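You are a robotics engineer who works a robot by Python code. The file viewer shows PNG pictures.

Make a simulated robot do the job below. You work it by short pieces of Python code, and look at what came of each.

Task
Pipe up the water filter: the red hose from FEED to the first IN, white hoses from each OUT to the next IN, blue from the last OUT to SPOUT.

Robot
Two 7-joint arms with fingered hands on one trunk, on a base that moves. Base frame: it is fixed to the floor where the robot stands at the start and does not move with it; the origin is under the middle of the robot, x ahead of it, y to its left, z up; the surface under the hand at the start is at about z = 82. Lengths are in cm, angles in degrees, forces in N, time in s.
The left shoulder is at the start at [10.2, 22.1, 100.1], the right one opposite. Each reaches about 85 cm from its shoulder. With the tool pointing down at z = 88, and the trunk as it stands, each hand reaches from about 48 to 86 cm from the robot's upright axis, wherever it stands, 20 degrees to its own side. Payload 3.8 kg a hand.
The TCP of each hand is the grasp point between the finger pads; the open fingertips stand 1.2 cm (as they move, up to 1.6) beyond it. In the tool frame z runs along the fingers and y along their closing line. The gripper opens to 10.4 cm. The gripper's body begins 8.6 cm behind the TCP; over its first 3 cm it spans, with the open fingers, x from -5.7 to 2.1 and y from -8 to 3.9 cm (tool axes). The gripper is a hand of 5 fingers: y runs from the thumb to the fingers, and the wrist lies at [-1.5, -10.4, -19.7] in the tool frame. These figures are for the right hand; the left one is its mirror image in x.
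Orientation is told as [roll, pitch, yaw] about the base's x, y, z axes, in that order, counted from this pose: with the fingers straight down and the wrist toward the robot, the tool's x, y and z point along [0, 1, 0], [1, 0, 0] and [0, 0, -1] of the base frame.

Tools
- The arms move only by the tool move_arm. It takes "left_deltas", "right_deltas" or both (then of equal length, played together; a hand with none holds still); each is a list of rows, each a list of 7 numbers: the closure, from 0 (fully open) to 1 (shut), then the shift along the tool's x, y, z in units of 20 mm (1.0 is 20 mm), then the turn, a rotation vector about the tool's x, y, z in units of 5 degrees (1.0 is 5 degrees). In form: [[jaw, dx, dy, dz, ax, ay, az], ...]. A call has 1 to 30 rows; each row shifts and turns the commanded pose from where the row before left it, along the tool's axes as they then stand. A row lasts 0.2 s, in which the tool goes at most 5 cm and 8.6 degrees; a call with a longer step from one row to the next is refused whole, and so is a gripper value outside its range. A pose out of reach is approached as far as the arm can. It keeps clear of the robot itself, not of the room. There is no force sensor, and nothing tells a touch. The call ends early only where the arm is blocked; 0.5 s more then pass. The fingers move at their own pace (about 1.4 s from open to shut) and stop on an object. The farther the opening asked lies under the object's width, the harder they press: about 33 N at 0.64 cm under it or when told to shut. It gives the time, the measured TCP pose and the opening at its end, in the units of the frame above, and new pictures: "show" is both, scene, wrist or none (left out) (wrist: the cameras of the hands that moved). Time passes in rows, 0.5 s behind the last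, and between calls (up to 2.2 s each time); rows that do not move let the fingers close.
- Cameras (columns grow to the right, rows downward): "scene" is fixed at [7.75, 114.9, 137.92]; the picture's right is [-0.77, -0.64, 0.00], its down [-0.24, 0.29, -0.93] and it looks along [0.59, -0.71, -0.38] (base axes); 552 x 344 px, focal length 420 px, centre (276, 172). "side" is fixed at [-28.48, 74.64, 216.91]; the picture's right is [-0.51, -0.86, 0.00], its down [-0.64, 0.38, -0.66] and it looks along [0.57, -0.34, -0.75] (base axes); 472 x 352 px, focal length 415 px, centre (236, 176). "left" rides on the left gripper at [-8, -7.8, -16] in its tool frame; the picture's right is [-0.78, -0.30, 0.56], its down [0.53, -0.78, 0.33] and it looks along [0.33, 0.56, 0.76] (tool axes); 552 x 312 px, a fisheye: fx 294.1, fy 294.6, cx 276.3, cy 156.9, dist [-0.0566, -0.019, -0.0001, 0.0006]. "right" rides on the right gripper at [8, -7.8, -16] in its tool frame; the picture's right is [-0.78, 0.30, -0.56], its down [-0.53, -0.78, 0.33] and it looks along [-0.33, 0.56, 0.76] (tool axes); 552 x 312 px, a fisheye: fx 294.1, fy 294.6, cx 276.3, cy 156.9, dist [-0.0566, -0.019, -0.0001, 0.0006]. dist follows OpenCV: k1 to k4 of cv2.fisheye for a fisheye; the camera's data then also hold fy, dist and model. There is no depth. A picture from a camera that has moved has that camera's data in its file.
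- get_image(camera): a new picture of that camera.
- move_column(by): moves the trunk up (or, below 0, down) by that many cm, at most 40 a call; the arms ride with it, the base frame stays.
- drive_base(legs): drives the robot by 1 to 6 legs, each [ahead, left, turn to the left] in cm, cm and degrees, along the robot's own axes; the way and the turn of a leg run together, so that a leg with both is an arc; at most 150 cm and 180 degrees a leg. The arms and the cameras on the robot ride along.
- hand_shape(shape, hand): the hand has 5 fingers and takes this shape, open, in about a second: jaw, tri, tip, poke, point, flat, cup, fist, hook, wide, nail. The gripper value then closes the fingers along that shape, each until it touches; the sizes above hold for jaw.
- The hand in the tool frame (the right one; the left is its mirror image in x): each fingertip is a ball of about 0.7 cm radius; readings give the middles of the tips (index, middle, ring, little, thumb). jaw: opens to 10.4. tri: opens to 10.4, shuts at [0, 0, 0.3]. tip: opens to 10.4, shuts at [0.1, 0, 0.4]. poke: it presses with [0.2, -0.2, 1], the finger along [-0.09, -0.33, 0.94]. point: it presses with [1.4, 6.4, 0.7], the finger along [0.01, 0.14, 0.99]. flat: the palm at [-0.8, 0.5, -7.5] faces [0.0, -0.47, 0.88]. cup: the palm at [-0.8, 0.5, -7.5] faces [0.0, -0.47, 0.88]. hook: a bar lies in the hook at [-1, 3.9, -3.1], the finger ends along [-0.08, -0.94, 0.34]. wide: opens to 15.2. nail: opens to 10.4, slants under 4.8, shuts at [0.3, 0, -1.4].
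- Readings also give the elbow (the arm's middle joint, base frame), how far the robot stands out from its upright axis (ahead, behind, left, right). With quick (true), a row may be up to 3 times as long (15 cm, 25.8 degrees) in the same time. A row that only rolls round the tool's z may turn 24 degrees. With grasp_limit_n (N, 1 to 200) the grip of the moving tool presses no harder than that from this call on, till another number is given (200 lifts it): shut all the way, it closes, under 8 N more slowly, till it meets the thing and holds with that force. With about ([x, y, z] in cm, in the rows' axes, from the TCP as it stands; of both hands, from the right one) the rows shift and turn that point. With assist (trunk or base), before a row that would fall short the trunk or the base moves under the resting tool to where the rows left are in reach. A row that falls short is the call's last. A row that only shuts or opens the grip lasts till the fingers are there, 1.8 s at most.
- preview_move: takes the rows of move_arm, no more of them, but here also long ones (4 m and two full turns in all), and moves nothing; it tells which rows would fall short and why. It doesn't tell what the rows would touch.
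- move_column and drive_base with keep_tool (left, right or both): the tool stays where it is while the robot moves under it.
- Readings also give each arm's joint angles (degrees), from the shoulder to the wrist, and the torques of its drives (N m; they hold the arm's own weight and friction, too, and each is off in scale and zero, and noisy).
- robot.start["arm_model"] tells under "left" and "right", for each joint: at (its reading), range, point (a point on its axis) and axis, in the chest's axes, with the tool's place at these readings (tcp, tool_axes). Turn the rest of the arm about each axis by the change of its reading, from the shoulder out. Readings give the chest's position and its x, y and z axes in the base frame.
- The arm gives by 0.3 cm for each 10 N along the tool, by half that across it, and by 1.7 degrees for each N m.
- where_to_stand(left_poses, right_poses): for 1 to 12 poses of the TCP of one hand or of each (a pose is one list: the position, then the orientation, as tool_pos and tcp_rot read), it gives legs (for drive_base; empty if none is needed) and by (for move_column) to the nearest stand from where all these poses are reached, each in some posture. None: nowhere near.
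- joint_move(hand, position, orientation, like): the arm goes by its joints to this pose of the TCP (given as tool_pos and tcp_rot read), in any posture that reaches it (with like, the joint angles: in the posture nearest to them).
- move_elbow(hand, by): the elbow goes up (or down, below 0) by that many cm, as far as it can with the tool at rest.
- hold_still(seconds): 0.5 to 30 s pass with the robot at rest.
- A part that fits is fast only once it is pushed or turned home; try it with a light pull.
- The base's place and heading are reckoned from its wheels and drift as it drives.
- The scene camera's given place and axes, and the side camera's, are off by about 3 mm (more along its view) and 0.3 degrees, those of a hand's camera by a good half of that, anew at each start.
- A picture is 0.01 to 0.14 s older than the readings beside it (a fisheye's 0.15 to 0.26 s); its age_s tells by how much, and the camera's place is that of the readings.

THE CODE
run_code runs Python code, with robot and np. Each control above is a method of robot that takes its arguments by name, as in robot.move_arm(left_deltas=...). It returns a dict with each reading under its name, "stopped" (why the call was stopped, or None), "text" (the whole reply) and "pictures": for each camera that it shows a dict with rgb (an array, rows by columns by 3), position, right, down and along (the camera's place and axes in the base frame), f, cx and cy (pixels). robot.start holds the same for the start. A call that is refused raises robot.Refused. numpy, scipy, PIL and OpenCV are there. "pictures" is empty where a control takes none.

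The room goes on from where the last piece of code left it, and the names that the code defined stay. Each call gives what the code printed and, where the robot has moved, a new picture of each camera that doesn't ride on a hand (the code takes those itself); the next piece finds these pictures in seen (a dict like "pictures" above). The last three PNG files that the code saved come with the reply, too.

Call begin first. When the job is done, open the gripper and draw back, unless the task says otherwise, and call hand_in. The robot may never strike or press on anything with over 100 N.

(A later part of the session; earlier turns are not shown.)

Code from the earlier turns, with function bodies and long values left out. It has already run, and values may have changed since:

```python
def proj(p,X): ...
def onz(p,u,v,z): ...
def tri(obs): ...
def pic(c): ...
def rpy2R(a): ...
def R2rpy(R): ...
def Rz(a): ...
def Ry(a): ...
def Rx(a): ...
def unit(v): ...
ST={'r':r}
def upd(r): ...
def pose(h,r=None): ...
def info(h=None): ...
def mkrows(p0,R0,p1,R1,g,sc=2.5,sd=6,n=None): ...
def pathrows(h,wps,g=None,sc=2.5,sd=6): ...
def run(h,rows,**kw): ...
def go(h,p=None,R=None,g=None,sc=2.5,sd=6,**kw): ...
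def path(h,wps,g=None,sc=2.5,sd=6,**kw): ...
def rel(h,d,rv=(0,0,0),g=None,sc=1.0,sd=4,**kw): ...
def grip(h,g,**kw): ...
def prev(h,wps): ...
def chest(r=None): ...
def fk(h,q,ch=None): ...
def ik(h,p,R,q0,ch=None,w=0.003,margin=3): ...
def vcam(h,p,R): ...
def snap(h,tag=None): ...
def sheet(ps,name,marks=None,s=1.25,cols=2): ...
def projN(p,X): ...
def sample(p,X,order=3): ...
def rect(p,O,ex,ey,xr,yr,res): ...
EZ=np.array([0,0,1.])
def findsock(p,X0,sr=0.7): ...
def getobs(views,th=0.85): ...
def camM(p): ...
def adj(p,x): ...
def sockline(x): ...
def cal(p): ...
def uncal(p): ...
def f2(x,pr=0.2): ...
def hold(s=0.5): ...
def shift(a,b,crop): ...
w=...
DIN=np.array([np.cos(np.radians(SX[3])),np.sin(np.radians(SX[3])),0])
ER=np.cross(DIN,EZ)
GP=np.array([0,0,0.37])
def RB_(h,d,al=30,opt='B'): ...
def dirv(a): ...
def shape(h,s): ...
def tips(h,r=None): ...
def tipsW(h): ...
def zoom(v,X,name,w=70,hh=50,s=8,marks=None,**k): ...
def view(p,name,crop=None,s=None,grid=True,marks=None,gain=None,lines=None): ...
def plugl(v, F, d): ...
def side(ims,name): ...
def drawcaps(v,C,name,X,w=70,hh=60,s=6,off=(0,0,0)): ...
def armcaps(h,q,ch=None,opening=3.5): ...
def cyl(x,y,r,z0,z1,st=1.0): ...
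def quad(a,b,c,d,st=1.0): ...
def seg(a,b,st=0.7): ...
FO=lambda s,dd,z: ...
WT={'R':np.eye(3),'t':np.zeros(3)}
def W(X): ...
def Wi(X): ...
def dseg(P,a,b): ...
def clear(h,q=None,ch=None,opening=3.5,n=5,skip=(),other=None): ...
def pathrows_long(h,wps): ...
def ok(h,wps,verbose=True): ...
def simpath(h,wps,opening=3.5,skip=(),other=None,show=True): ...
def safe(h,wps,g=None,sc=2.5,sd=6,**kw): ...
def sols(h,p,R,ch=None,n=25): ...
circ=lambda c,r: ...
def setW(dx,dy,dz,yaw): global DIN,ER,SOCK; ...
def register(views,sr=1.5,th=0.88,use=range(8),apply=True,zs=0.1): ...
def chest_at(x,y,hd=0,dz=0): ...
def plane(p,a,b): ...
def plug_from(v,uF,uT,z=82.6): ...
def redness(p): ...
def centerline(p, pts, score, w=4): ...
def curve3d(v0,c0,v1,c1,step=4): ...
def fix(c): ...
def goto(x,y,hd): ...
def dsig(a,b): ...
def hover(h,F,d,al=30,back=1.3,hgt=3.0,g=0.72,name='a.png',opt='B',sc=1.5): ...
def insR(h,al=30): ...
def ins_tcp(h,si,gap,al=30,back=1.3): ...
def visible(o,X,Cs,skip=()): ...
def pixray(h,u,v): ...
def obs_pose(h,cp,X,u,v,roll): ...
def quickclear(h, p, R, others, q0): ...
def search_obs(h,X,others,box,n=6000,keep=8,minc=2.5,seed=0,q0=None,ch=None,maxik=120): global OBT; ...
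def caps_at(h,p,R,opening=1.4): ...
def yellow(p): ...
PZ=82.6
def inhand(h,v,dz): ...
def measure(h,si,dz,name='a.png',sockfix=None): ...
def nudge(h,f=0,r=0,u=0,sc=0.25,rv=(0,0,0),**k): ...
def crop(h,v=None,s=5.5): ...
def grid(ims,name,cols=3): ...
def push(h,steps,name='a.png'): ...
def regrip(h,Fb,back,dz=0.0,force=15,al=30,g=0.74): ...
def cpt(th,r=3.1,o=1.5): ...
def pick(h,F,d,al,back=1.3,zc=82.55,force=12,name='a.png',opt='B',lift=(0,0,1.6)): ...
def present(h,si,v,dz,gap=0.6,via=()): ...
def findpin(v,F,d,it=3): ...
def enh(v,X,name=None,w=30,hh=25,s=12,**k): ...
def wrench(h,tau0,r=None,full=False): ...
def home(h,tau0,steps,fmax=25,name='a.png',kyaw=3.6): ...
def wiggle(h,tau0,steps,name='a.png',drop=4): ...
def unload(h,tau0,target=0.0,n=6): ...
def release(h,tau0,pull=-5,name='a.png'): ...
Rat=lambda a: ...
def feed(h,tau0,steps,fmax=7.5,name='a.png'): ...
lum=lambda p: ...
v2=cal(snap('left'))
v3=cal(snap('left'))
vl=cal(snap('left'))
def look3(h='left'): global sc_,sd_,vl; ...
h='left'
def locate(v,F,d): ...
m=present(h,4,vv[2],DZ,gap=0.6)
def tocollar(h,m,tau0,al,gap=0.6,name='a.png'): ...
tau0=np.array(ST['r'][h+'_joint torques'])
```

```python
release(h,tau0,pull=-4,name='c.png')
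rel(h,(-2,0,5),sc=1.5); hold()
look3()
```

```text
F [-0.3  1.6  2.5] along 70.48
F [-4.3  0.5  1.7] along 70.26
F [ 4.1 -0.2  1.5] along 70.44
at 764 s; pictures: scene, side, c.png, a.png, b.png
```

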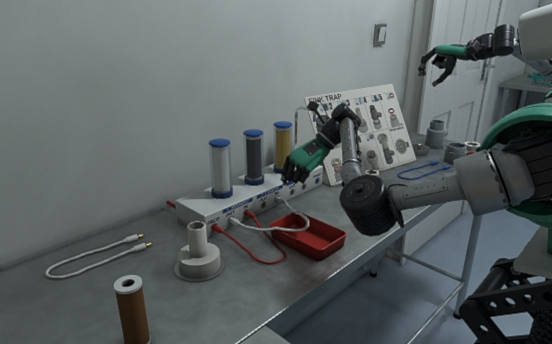

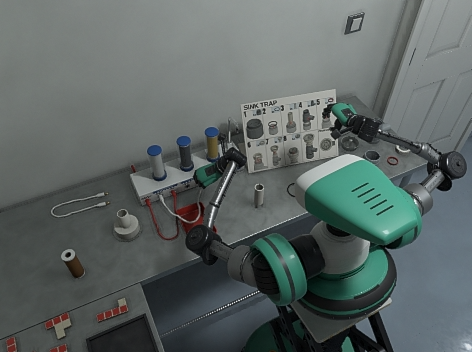

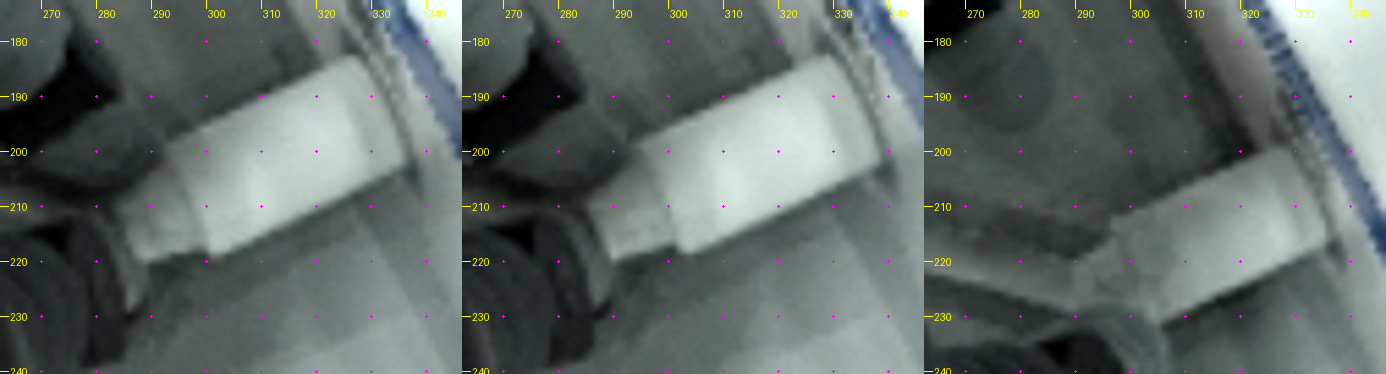

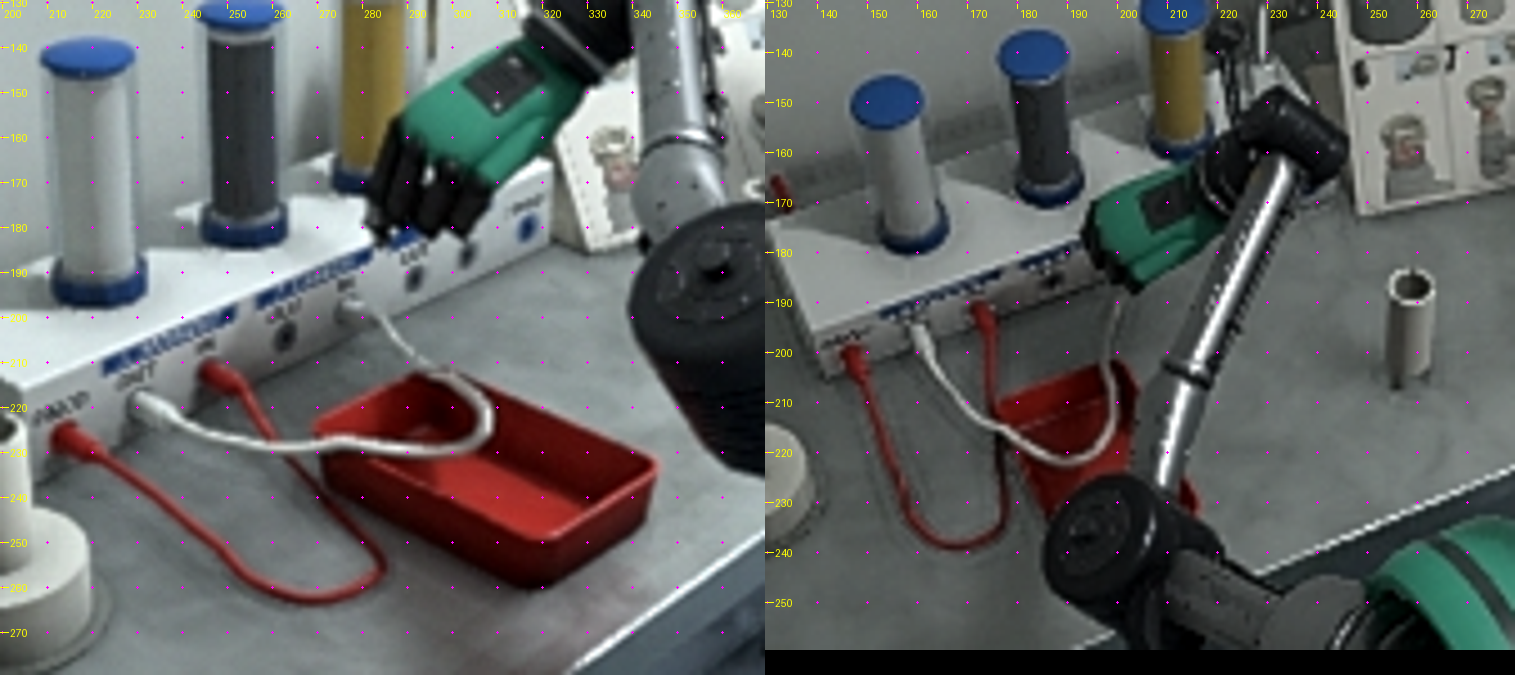

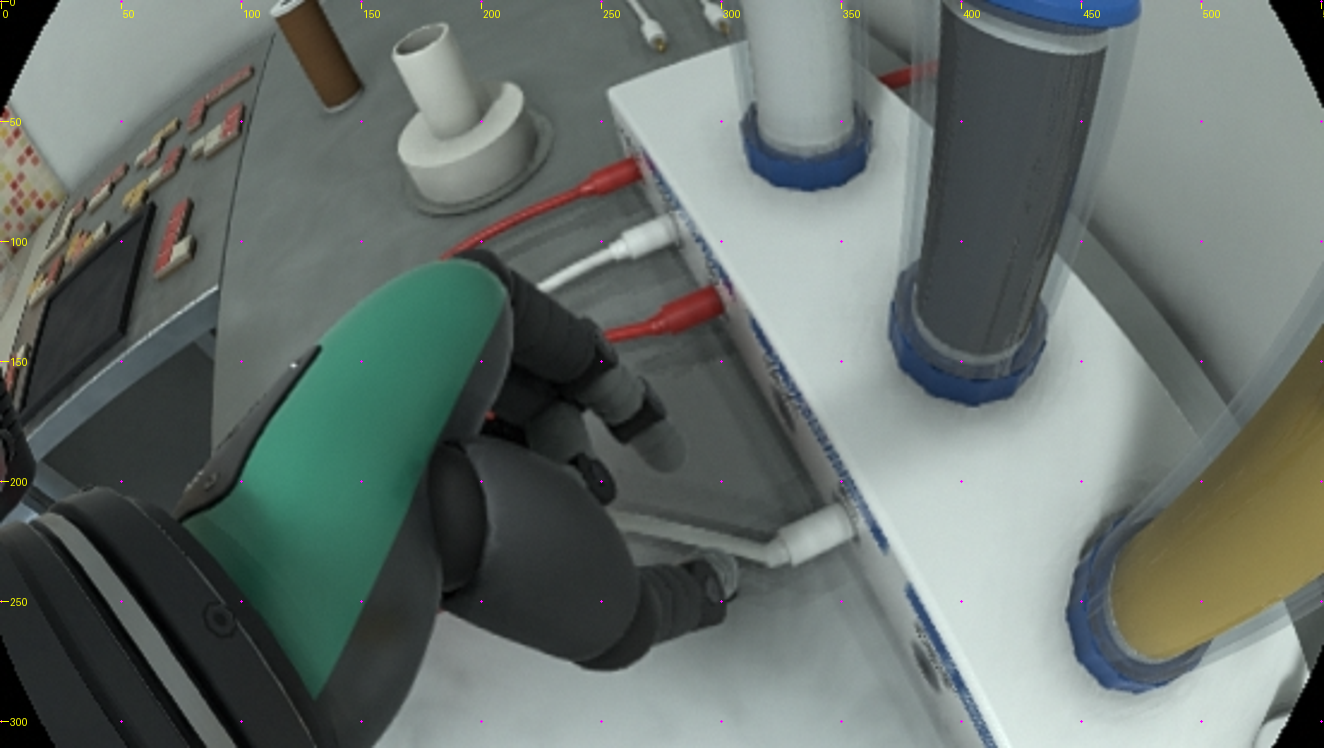

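```python
wps=[(np.array([66,34,103.]),RB_(h,DIN,20)),(np.array([63,42,108.]),rpy2R([0,-20,0]))]
simpath(h,wps); safe(h,wps,sc=2.5,sd=8); hold()
print(ST['r']['stands out']); info()
def relch(s):
    b=s['base']; Rb=Rz(b[2]); return Rb.T@(s['ch'][0]-[b[0],b[1],0]),Rb.T@s['ch'][1]
CH={0:relch(w),10:relch(vl)}
print(CH)
def chest_at(b,col):
    p,R=CH[col]; Rb=Rz(b[2]); return Rb@p+[b[0],b[1],0],Rb@R
sc_=fix('scene'); sd_=fix('side')
side([view(sc_,None,(35,220,165,290),6,gain=1),view(sd_,None,(40,180,120,230),8,gain=1)],'a.png')
view(sd_,'b.png',s=2.5)
```

```text
[ 66.  34. 103.] q [ 118.   38.  -98.   97.   67. -112.  146.] err 0.0 [(8.4, 'idx2', 'box'), (8.5, 'th2', 'box'), (9.1, 'idx2', 'hous'), (11.1, 'th2', 'hous')]
[ 63.  42. 108.] q [ 130.   81. -102.  124.   60.  -64.   54.] err 0.0 [(13.7, 'idx2', 'hous'), (14.1, 'th2', 'hous'), (14.7, 'idx1', 'hous'), (17.0, 'curl', 'hous')]
[57.3, 36.4, 57.3, 57.6]
left pos [63.05, 42.08, 107.99] rot [0.1, -20.1, -0.3] w 2.56 q [121.2, 81.6, -93.6, 124.6, 59.3, -64.6, 53.2] elb [23.3, 65.55, 115.23]
right pos [52.78, -13.15, 116.1] rot [-0.2, -30.0, -9.4] w 3.45 q [87.7, 80.3, -42.8, 138.7, 56.7, -82.2, 59.3] elb [17.04, -35.57, 113.34]
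base [7.31, 15.82, -3.7] chest [9.12, 15.72, 113.19] t 768.2
{0: (array([  6.58,  -0.25, 101.21]), array([[ 0.95,  0.  ,  0.33],
       [-0.  ,  1.  , -0.  ],
       [-0.33, -0.  ,  0.95]])), 10: (array([  1.72,   0.06, 112.94]), array([[ 0.99,  0.  ,  0.17],
       [-0.  ,  1.  , -0.  ],
       [-0.17,  0.  ,  0.99]]))}
at 768 s; pictures: scene, side, a.png, b.png
```

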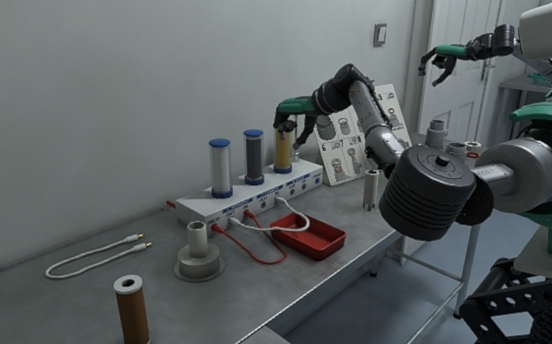

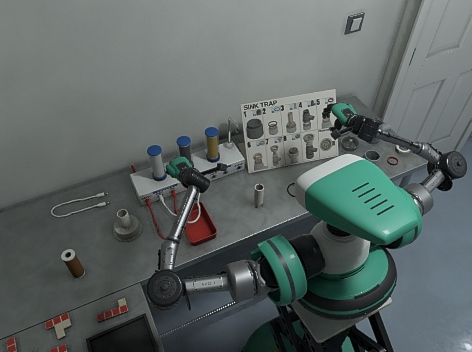

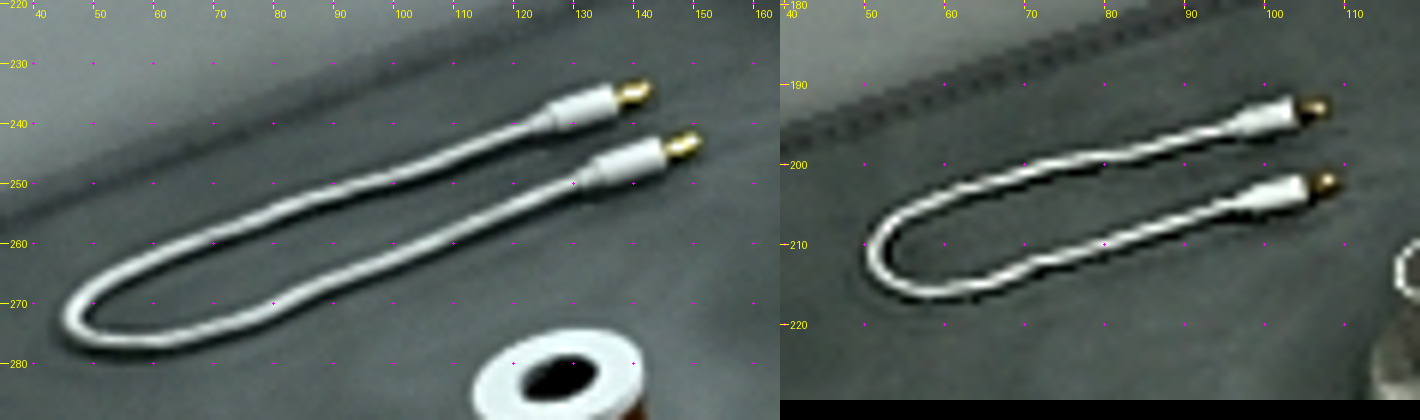

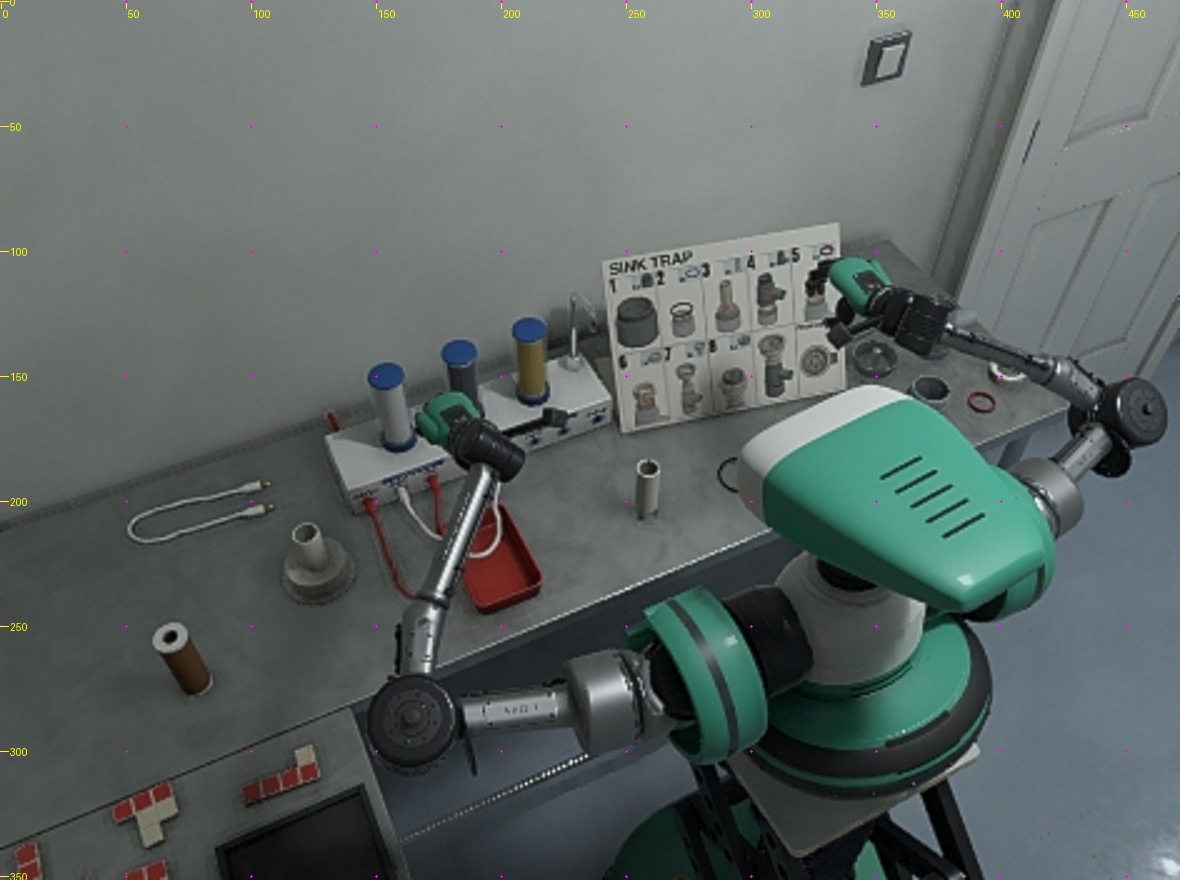

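```python
pts=[(151,243),(145,244.7),(131,250),(110,258.5),(90,266),(75,272),(62,276),(52,275.8),(47,273),(48,269),(55,264.5),(70,258.5),(85,253),(105,247.5),(124,240.5),(137,236),(143,234.3)]
from scipy.interpolate import splprep,splev
P=np.array([onz(sc_,u,v_,82.35) for u,v_ in pts]); 
tck,u=splprep(P[:,:2].T,s=0.05,k=3); Q=np.array(splev(np.linspace(0,1,400),tck)).T; s=np.r_[0,np.cumsum(np.linalg.norm(np.diff(Q,axis=0),axis=1))]
print('len',s[-1])
def at(sv):
    i=np.searchsorted(s,sv); t=Q[min(i+3,399)]-Q[max(i-3,0)]; return Q[i],np.degrees(np.arctan2(t[1],t[0]))
for sv in (10,13,16,19,21,23,25,27,29,32): print(sv,*at(sv))
q0=np.array([90,50,-30,40,60,-60,10.])
for b in ((10,32,-20),(10,32,-10),(8,30,-20)):
  for col in (0,10):
    ch=chest_at(b,col)
    for sv in (12,19,27,29):
        X,ta=at(sv); ya=(ta-90+90)%180-90; out=[]
        for pit in (-15,-25,-35):
            q,e=ik(h,np.r_[X,83.0],rpy2R([0,pit,ya]),q0,ch); out.append((pit,round(e,1),int(q[3])))
        print(b,col,sv,round(ya),out)
```

```text
len 48.8877123633722
10 [88.27 76.14] 79.92262142759799
13 [88.75 79.14] 82.47388863567036
16 [89.02 82.12] 86.1049540941988
19 [89.48 85.02] 71.76023154953741
21 [90.48 86.8 ] 48.28732092053969
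23 [92.08 87.94] 20.585645484996167
25 [94.08 87.91] -24.275591754433812
27 [95.38 86.48] -71.0510570233087
29 [95.57 84.51] -93.30141491603705
32 [95.2  81.58] -96.6459444944286
(10, 32, -20) 0 12 -9 [(-15, 0.0, 57), (-25, 0.0, 65), (-35, 0.0, 69)]
(10, 32, -20) 0 19 -18 [(-15, 1.2, 11), (-25, 0.4, 11), (-35, 0.0, 15)]
(10, 32, -20) 0 27 19 [(-15, 0.7, 11), (-25, 0.0, 36), (-35, 0.0, 47)]
(10, 32, -20) 0 29 -3 [(-15, 2.1, 11), (-25, 0.8, 11), (-35, 0.0, 18)]
(10, 32, -20) 10 12 -9 [(-15, 0.0, 33), (-25, 0.0, 43), (-35, 0.0, 46)]
(10, 32, -20) 10 19 -18 [(-15, 3.5, 10), (-25, 3.1, 10), (-35, 2.9, 10)]
(10, 32, -20) 10 27 19 [(-15, 4.0, 10), (-25, 2.7, 11), (-35, 1.9, 11)]
(10, 32, -20) 10 29 -3 [(-15, 5.1, 10), (-25, 4.2, 10), (-35, 3.7, 10)]
(10, 32, -10) 0 12 -9 [(-15, 0.0, 52), (-25, 0.0, 61), (-35, 0.0, 66)]
(10, 32, -10) 0 19 -18 [(-15, 1.7, 11), (-25, 0.8, 11), (-35, 0.3, 11)]
(10, 32, -10) 0 27 19 [(-15, 1.7, 11), (-25, 0.0, 19), (-35, 0.0, 39)]
(10, 32, -10) 0 29 -3 [(-15, 2.9, 10), (-25, 1.6, 11), (-35, 0.6, 11)]
(10, 32, -10) 10 12 -9 [(-15, 0.6, 11), (-25, 0.0, 26), (-35, 0.0, 33)]
(10, 32, -10) 10 19 -18 [(-15, 4.8, 10), (-25, 4.2, 10), (-35, 4.0, 10)]
(10, 32, -10) 10 27 19 [(-15, 5.9, 10), (-25, 4.6, 10), (-35, 3.9, 11)]
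(10, 32, -10) 10 29 -3 [(-15, 6.8, 10), (-25, 5.8, 10), (-35, 5.3, 11)]
(8, 30, -20) 0 12 -9 [(-15, 0.0, 42), (-25, 0.0, 52), (-35, 0.0, 58)]
(8, 30, -20) 0 19 -18 [(-15, 3.0, 10), (-25, 2.2, 11), (-35, 1.8, 10)]
(8, 30, -20) 0 27 19 [(-15, 2.7, 10), (-25, 1.0, 11), (-35, 0.0, 25)]
(8, 30, -20) 0 29 -3 [(-15, 4.0, 11), (-25, 2.8, 10), (-35, 2.0, 11)]
(8, 30, -20) 10 12 -9 [(-15, 1.0, 11), (-25, 0.2, 11), (-35, 0.0, 22)]
(8, 30, -20) 10 19 -18 [(-15, 5.5, 10), (-25, 5.0, 10), (-35, 4.9, 10)]
(8, 30, -20) 10 27 19 [(-15, 6.3, 10), (-25, 5.1, 10), (-35, 4.4, 11)]
(8, 30, -20) 10 29 -3 [(-15, 7.3, 10), (-25, 6.4, 10), (-35, 5.9, 10)]
at 768 s; pictures: none, as the robot has not moved
```

```python
for b in ((10,32,-20),(10,33,-28)):
    ch=chest_at(b,0)
    for sv in (10,12,14,16):
        X,ta=at(sv); ya=ta-90; out=[]
        for pit in (0,-6,-12):
            q,e=ik(h,np.r_[X,83.1],rpy2R([0,pit,ya]),q0,ch); out.append((pit,round(e,1),int(q[3])))
        print(b,sv,round(ya),out,q.round(),clear(h,q,ch,n=3))
ch=chest_at((10,32,-20),0); q=q0
for p,pit in (((88.6,78,83.1),-6),((88.6,78,95),-20),((87,78,108),-30),((85,78,120),-40),((80,76,130),-40),((70,70,135),-40),((62,55,135),-40),((60,40,130),-30)):
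    q,e=ik(h,np.array(p),rpy2R([0,pit,-8]),q,ch); print(p,round(e,1),q.round())
print(tips('left'))
for k in ('v1','v2','v3'):
    s_=globals()[k]; print(k,s_['tcp'][0])
side([view(v2,None,(200,140,400,312),3.5),view(v3,None,(200,140,400,312),3.5)],'a.png')
```

```text
(10, 32, -20) 10 -10 [(0, 0.0, 45), (-6, 0.0, 53), (-12, 0.0, 60)] [ 61.  83. -33.  60.  96. -48. -21.] [(3.0, 'th1', 'table'), (4.2, 'idx1', 'table'), (4.3, 'curl', 'table')]
(10, 32, -20) 12 -9 [(0, 0.0, 37), (-6, 0.0, 47), (-12, 0.0, 54)] [ 57.  78. -21.  55.  90. -53. -24.] [(3.0, 'th1', 'table'), (3.8, 'fore', 'cart'), (4.2, 'idx1', 'table')]
(10, 32, -20) 14 -6 [(0, 0.0, 28), (-6, 0.0, 42), (-12, 0.0, 51)] [ 60.  76. -19.  51.  85. -54. -24.] [(3.0, 'th1', 'table'), (3.3, 'fore', 'cart'), (4.2, 'idx1', 'table')]
(10, 32, -20) 16 -4 [(0, 0.1, 12), (-6, 0.0, 35), (-12, 0.0, 45)] [ 64.  73. -18.  46.  81. -56. -26.] [(2.8, 'fore', 'cart'), (3.0, 'th1', 'table'), (4.2, 'idx1', 'table')]
(10, 33, -28) 10 -10 [(0, 0.0, 51), (-6, 0.0, 58), (-12, 0.0, 64)] [ 36.  58.  42.  64.  52. -75. -30.] [(-1.0, 'elbow', 'table'), (1.0, 'upper', 'table'), (2.2, 'fore', 'table')]
(10, 33, -28) 12 -9 [(0, 0.0, 44), (-6, 0.0, 52), (-12, 0.0, 59)] [ 38.  61.  40.  59.  54. -73. -31.] [(0.2, 'elbow', 'table'), (2.3, 'upper', 'table'), (3.0, 'th1', 'table')]
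(10, 33, -28) 14 -6 [(0, 0.0, 37), (-6, 0.0, 47), (-12, 0.0, 55)] [ 38.  63.  39.  55.  54. -71. -31.] [(1.2, 'elbow', 'table'), (3.0, 'th1', 'table'), (3.3, 'upper', 'table')]
(10, 33, -28) 16 -4 [(0, 0.0, 27), (-6, 0.0, 41), (-12, 0.0, 50)] [ 40.  65.  36.  50.  56. -68. -32.] [(2.4, 'elbow', 'table'), (3.0, 'th1', 'table'), (3.3, 'fore', 'cart')]
(88.6, 78, 83.1) 0.0 [ 70.  72. -24.  49.  78. -63. -23.]
(88.6, 78, 95) 0.0 [ 67.  81. -18.  60.  86. -58. -19.]
(87, 78, 108) 0.0 [ 87.  79. -17.  61.  77. -66. -19.]
(85, 78, 120) 0.0 [114.  70. -20.  55.  64. -74. -22.]
(80, 76, 130) 0.0 [142.  60. -28.  46.  49. -86. -22.]
(70, 70, 135) 0.0 [ 144.   60.  -28.   66.   50. -102.   -8.]
(62, 55, 135) 0.0 [ 146.   58.  -36.   93.   59. -112.   21.]
(60, 40, 130) 0.0 [ 158.   51.  -64.  100.   73. -112.   48.]
[[-0.04  2.    0.46]
 [ 0.85 -0.41 -4.72]
 [ 2.49 -0.67 -5.64]
 [ 3.58 -0.79 -6.24]
 [ 0.02 -2.07  0.35]]
v1 [ 61.03  53.01 107.93]
v2 [51.15 53.5  83.38]
v3 [51.5  53.49 84.5 ]
at 768 s; pictures: a.png
```

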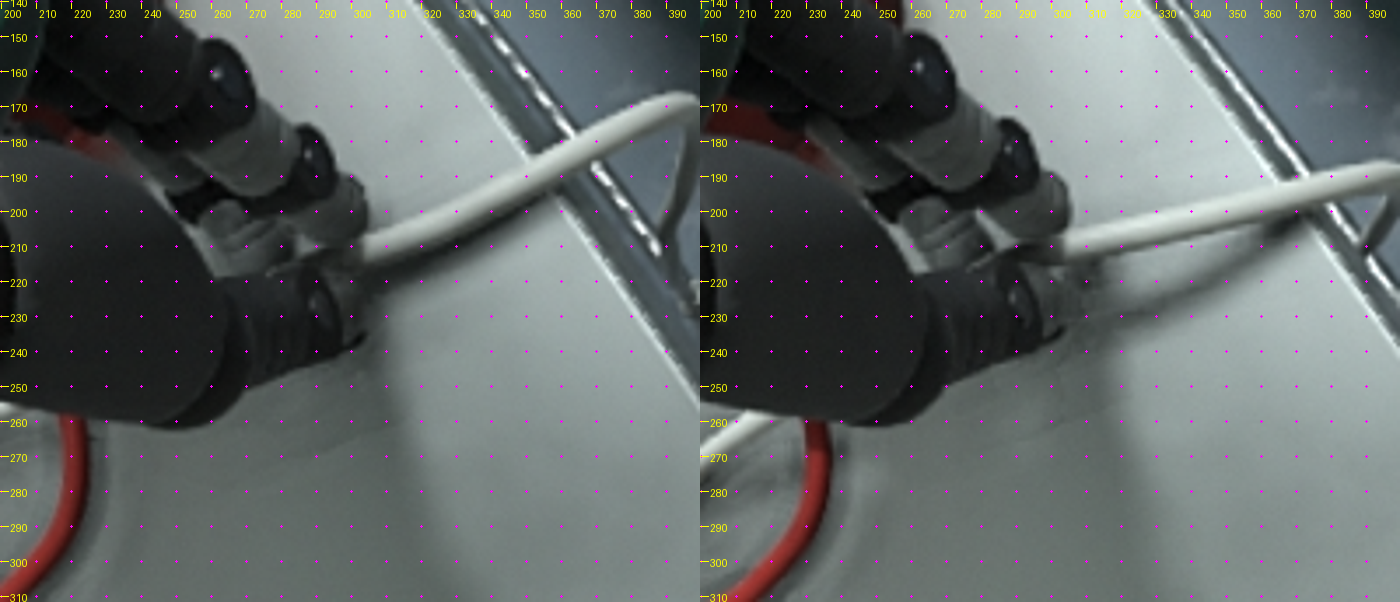

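```python
safe(h,[(np.array([60,46,116.]),rpy2R([0,-25,0]))]); shape(h,'tri'); grip(h,0.66)
goto(9.5,32,-20)
r=upd(robot.move_column(by=-8)); print(r['stopped']); info()
vl=cal(snap('left')); view(vl,'a.png',s=2)
```

```text
base [9.73, 31.86, -19.8] [55.0, 35.8, 57.9, 57.5]
None
left pos [68.61, 45.87, 108.36] rot [-0.2, -25.2, -15.8] w 3.7 q [129.9, 92.4, -79.0, 129.6, 70.6, -71.0, 43.6] elb [36.16, 76.68, 105.67]
right pos [45.49, -8.76, 108.47] rot [0.2, -30.3, -25.7] w 3.43 q [67.4, 76.3, -11.3, 143.1, 57.4, -89.6, 56.3] elb [7.75, -20.97, 102.23]
base [9.75, 31.84, -19.8] chest [14.11, 30.12, 105.52] t 776.5
at 776 s; pictures: scene, side, a.png
```

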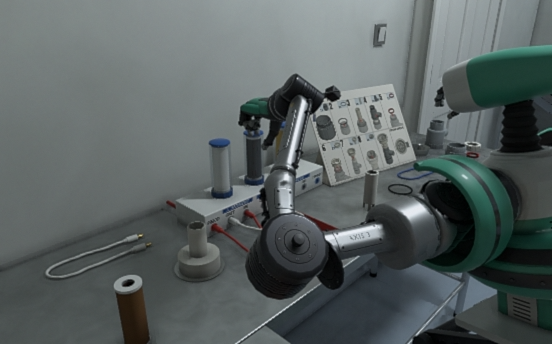

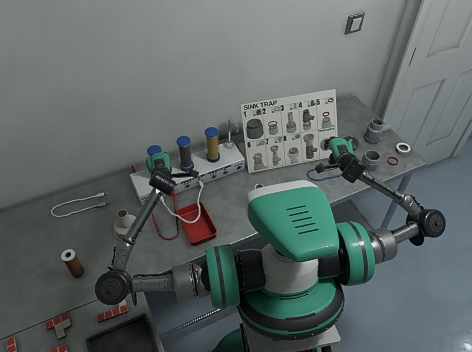

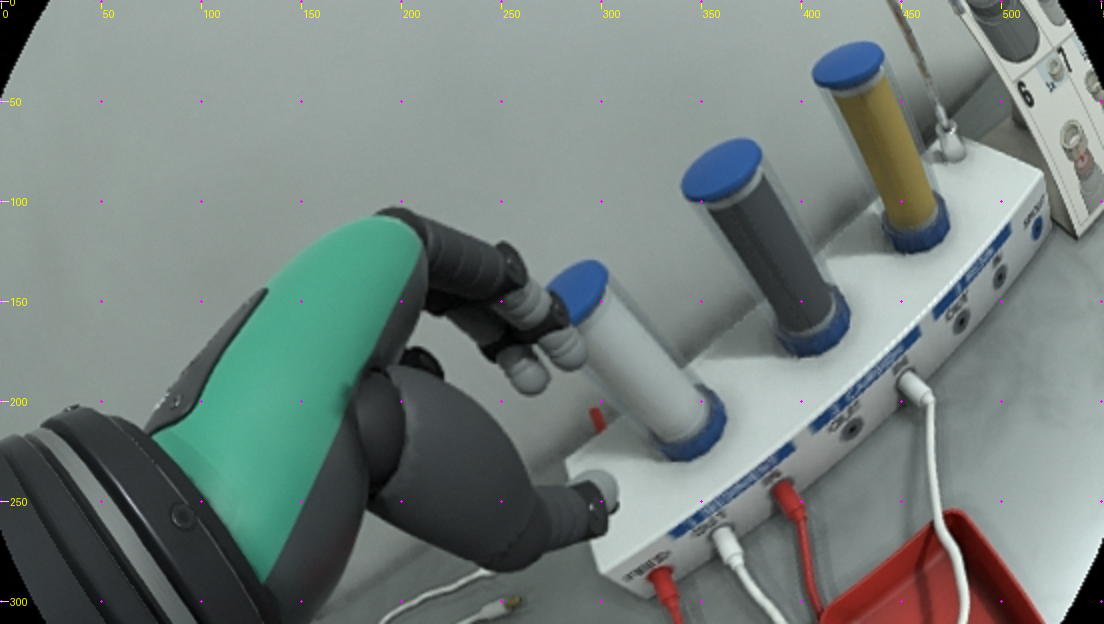

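```python
WT0=dict(WT); register([vl],use=[3,5,6,7])
X,ta=at(14.5); X=W(np.linalg.inv(WT0['R'])@(np.r_[X,82.35]-WT0['t'])); print(X,ta)
Rp=rpy2R([0,-3,ta-90])
wps=[(np.array([72,62,108.]),rpy2R([0,-20,-10])),(np.array([85,77,100.]),rpy2R([0,-12,ta-90])),(np.r_[X[:2],90],Rp),(np.r_[X[:2],83.1],Rp)]
simpath(h,wps); print(ok(h,wps))
```

```text
sockets [3, 5, 6, 7] x [-0.23 -0.02  0.05  0.3 ] rms 0.16
[89.35 80.25 82.46] 85.17828997730956
[ 72.  62. 108.] q [131. 102. -78. 112.  80. -72.  19.] err 0.0 [(11.2, 'idx2', 'hous'), (13.0, 'idx1', 'hous'), (13.2, 'th2', 'fit'), (14.3, 'curl', 'hous')]
[ 85.  77. 100.] q [124.  85. -86.  63.  88. -61.  -9.] err 0.0 [(10.7, 'th2', 'fit'), (13.1, 'th1', 'fit'), (13.7, 'idx2', 'fit'), (13.9, 'idx1', 'wall')]
[89.35 80.25 90.  ] q [111.  58. -84.  12. 102. -61. -36.] err 0.1 [(9.2, 'idx1', 'wall'), (9.6, 'idx2', 'wall'), (10.4, 'idx1', 'table'), (12.2, 'curl', 'wall')]
[89.35 80.25 83.1 ] q [101.  58. -80.  11. 108. -55. -40.] err 0.1 [(3.5, 'idx1', 'table'), (3.7, 'th1', 'table'), (3.9, 'curl', 'table')]
left hand would fall short: row 3, 4 (row 3: the arm is stretched; short by 0.6 cm and 0.0 degrees; the last pose is in reach with the trunk moved by -5.0 cm; with assist the robot looks for a place from which the rows are in reach)
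False
at 776 s; pictures: scene, side
```

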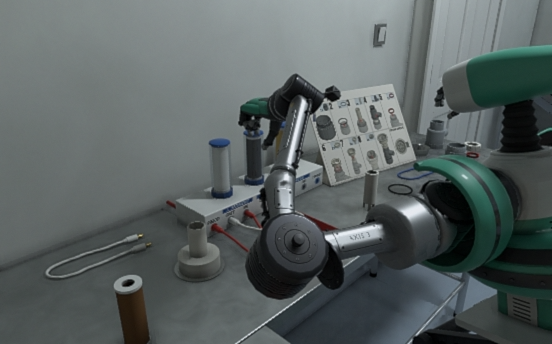

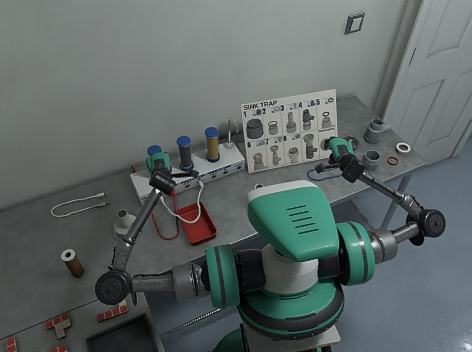

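```python
safe(h,[(np.array([72,62,111.]),rpy2R([0,-20,-10]))])
r=upd(robot.move_column(by=-4.5)); print(r['stopped'],r['chest position'])
X=np.array([89.25,79.3,82.35]); Rp=rpy2R([0,-3,-7])
wps=[(np.array([85,77,100.]),rpy2R([0,-14,-7])),(np.r_[X[:2],88],Rp),(np.r_[X[:2],83.1],Rp)]
simpath(h,wps); print(ok(h,wps))
safe(h,wps[:2],sc=2); hold(); info('left'); print(clear(h,n=4))
v=cal(snap(h)); view(v,'a.png',s=2.4,marks=[X])
```

```text
!! off target by 0.61
clock: 778.3
left_tool_pos: [71.87, 62.43, 110.58]
left_tcp_rot: [-0.2, -19.4, -10.1]
left_width: 3.7
left_shape: tri
left_fingertips: [[-0.79, 2.53, 0.41], [0.74, 2.49, 0.29], [2.46, -0.73, -5.51], [3.58, -0.79, -6.24], [0.0, -2.45, 0.33]]
left_joint angles: [129.5, 98.1, -71.1, 107.6, 81.9, -77.3, 17.7]
left_joint torques: [4.27, -5.18, 7.13, 0.02, -0.3, 0.86, 0.07]
left_elbow: [33.67, 77.66, 10
None [16.17, 29.23, 99.47]
[ 85.  77. 100.] q [ 97.  80. -34.  60.  76. -75. -14.] err 0.0 [(9.8, 'th2', 'fit'), (9.9, 'elbow', 'table'), (12.2, 'upper', 'table'), (12.3, 'fore', 'cart')]
[89.25 79.3  88.  ] q [105.  64. -40.  29.  67. -73. -30.] err 0.0 [(8.4, 'idx1', 'table'), (8.6, 'th1', 'table'), (8.8, 'curl', 'table'), (9.0, 'fore', 'cart')]
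[89.25 79.3  83.1 ] q [ 93.  67. -38.  34.  74. -68. -29.] err 0.0 [(3.5, 'idx1', 'table'), (3.7, 'th1', 'table'), (3.9, 'curl', 'table')]
True
left pos [89.35, 79.16, 87.87] rot [-0.2, -3.0, -7.1] w 3.7 q [103.3, 63.2, -34.0, 29.4, 63.5, -73.9, -30.3] elb [50.02, 67.51, 98.35]
base [9.73, 31.85, -19.8] chest [16.35, 29.22, 99.48] t 784.0
[(8.4, 'idx1', 'table'), (8.6, 'th1', 'table'), (8.8, 'curl', 'table'), (9.1, 'fore', 'cart')]
at 784 s; pictures: scene, side, a.png
```

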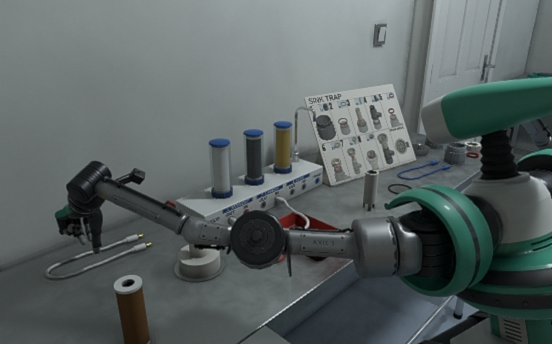

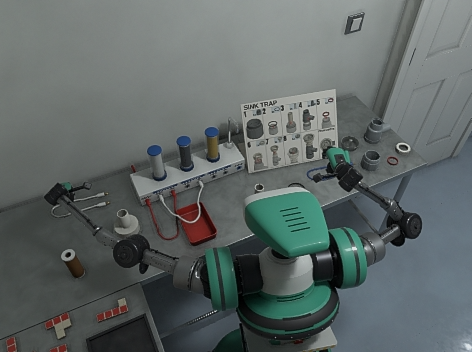

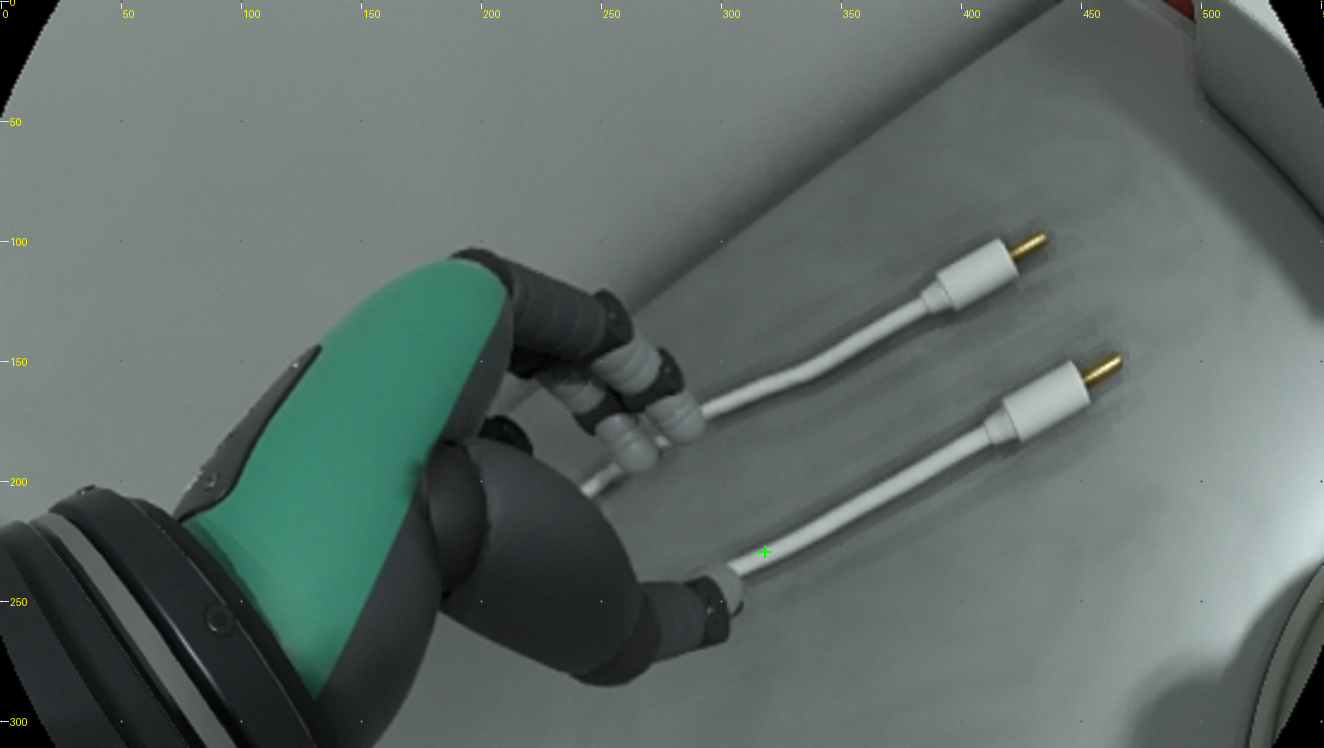

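```python
A=onz(v,318,231.5,82.35); B=onz(v,360,208.5,82.35); print(A,B,np.degrees(np.arctan2(*(A-B)[[1,0]])), 'tip',onz(v,466,149.5,PZ))
X=A+unit(A-B)*0.7; Rp=rpy2R([0,-2,np.degrees(np.arctan2(*(A-B)[[1,0]]))-90+1])
grip(h,0.74)
safe(h,[(np.r_[X[:2],84.0],Rp)],sc=1.0); hold()
rel(h,np.r_[X[:2],83.1]-pose(h)[0],sc=0.3); hold(); v1=cal(snap(h)); print(pose(h)[0],tipsW(h)[[0,1,4]])
grip(h,1.0,grasp_limit_n=7); hold(); v2=cal(snap(h)); print(ST['r'][h+'_width'],pose(h)[0],tips(h)[[0,1,4]])
rel(h,(0,0,2.0),sc=0.5); hold(); v3=cal(snap(h)); print(ST['r'][h+'_width'],tips(h)[[0,1,4]])
side([view(x_,None,(240,160,360,270),4) for x_ in (v1,v2,v3)],'a.png')
```

```text
[89.09 79.4  82.35] [88.55 75.53 82.35] 82.1366628120331 tip [86.54 66.25 82.6 ]
[89.18 80.21 83.28] [[91.09 79.18 83.05]
 [91.28 80.87 82.94]
 [87.05 80.42 82.92]]
0.02 [89.31 80.14 83.38] [[-0.88  0.21  0.37]
 [ 0.87  0.31  0.49]
 [-0.03 -0.84  0.48]]
0.02 [[-0.86  0.05  0.29]
 [ 0.77  0.44  0.59]
 [-0.03 -0.51  0.41]]
at 793 s; pictures: scene, side, a.png
```

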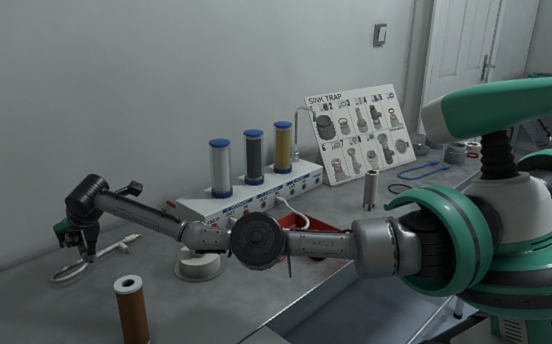

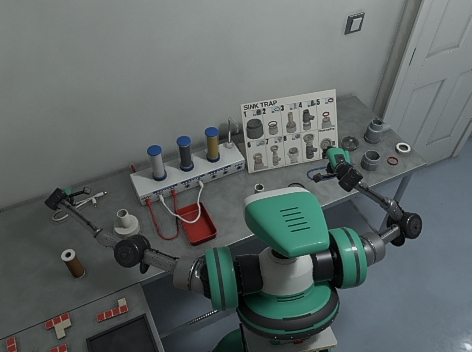

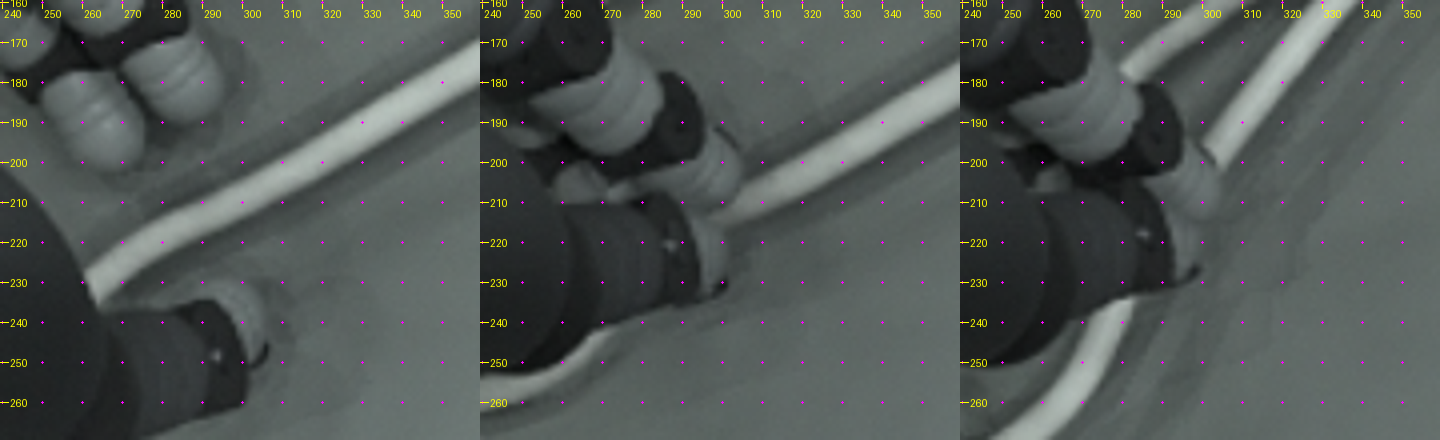

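```python
sc_=fix('scene'); sd_=fix('side'); vl=cal(snap(h))
side([view(sc_,None,(35,190,165,290),6,gain=1),view(sd_,None,(40,170,130,240),8,gain=1)],'a.png'); view(vl,'b.png',s=2.4)
print(tips(h)[[0,1,4]])
```

```text
[[-0.86  0.05  0.29]
 [ 0.77  0.44  0.59]
 [-0.03 -0.51  0.41]]
at 793 s; pictures: a.png, b.png
```

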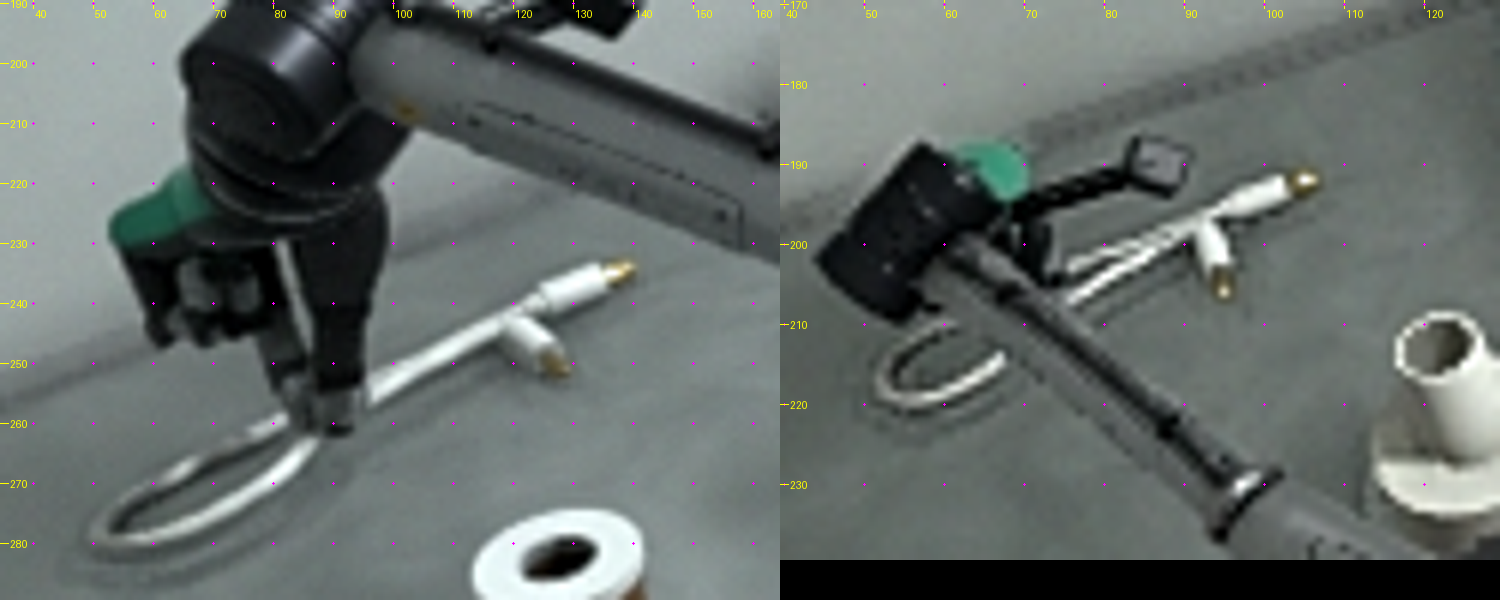

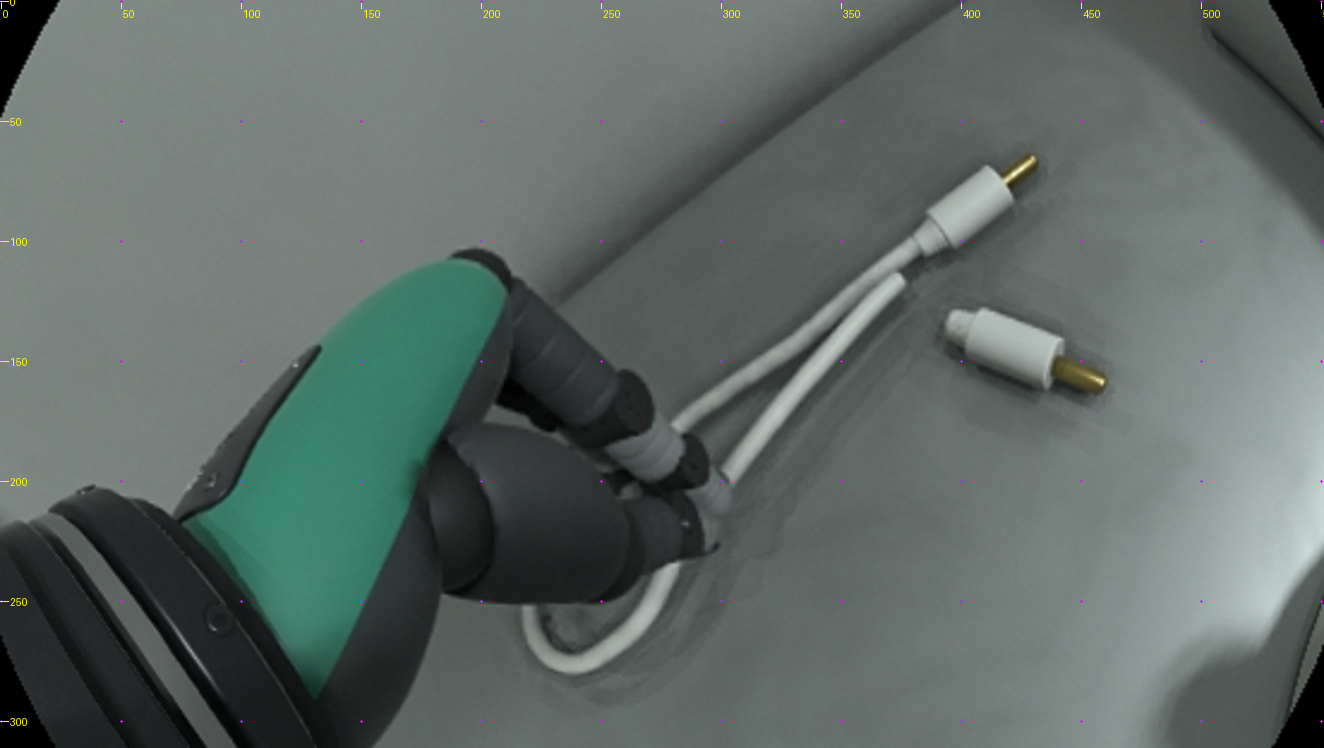

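```python
hold(1.0); va=cal(snap(h)); hold(0.5); vb=cal(snap(h)); sc_=fix('scene'); sd_=fix('side')
side([view(x_,None,(260,50,480,280),3) for x_ in (va,vb)],'b.png')
side([view(sc_,None,(80,220,150,270),11,gain=1),view(sd_,None,(65,183,115,219),14,gain=1)],'a.png')
print(tips(h)[[0,1,4]],ST['r'][h+'_width'],ST['r'][h+'_joint torques'])
```

```text
[[-0.86  0.05  0.29]
 [ 0.77  0.44  0.59]
 [-0.03 -0.51  0.41]] 0.02 [11.11, 2.68, 3.21, 5.57, 0.43, 0.64, 0.04]
at 794 s; pictures: scene, side, b.png, a.png
```

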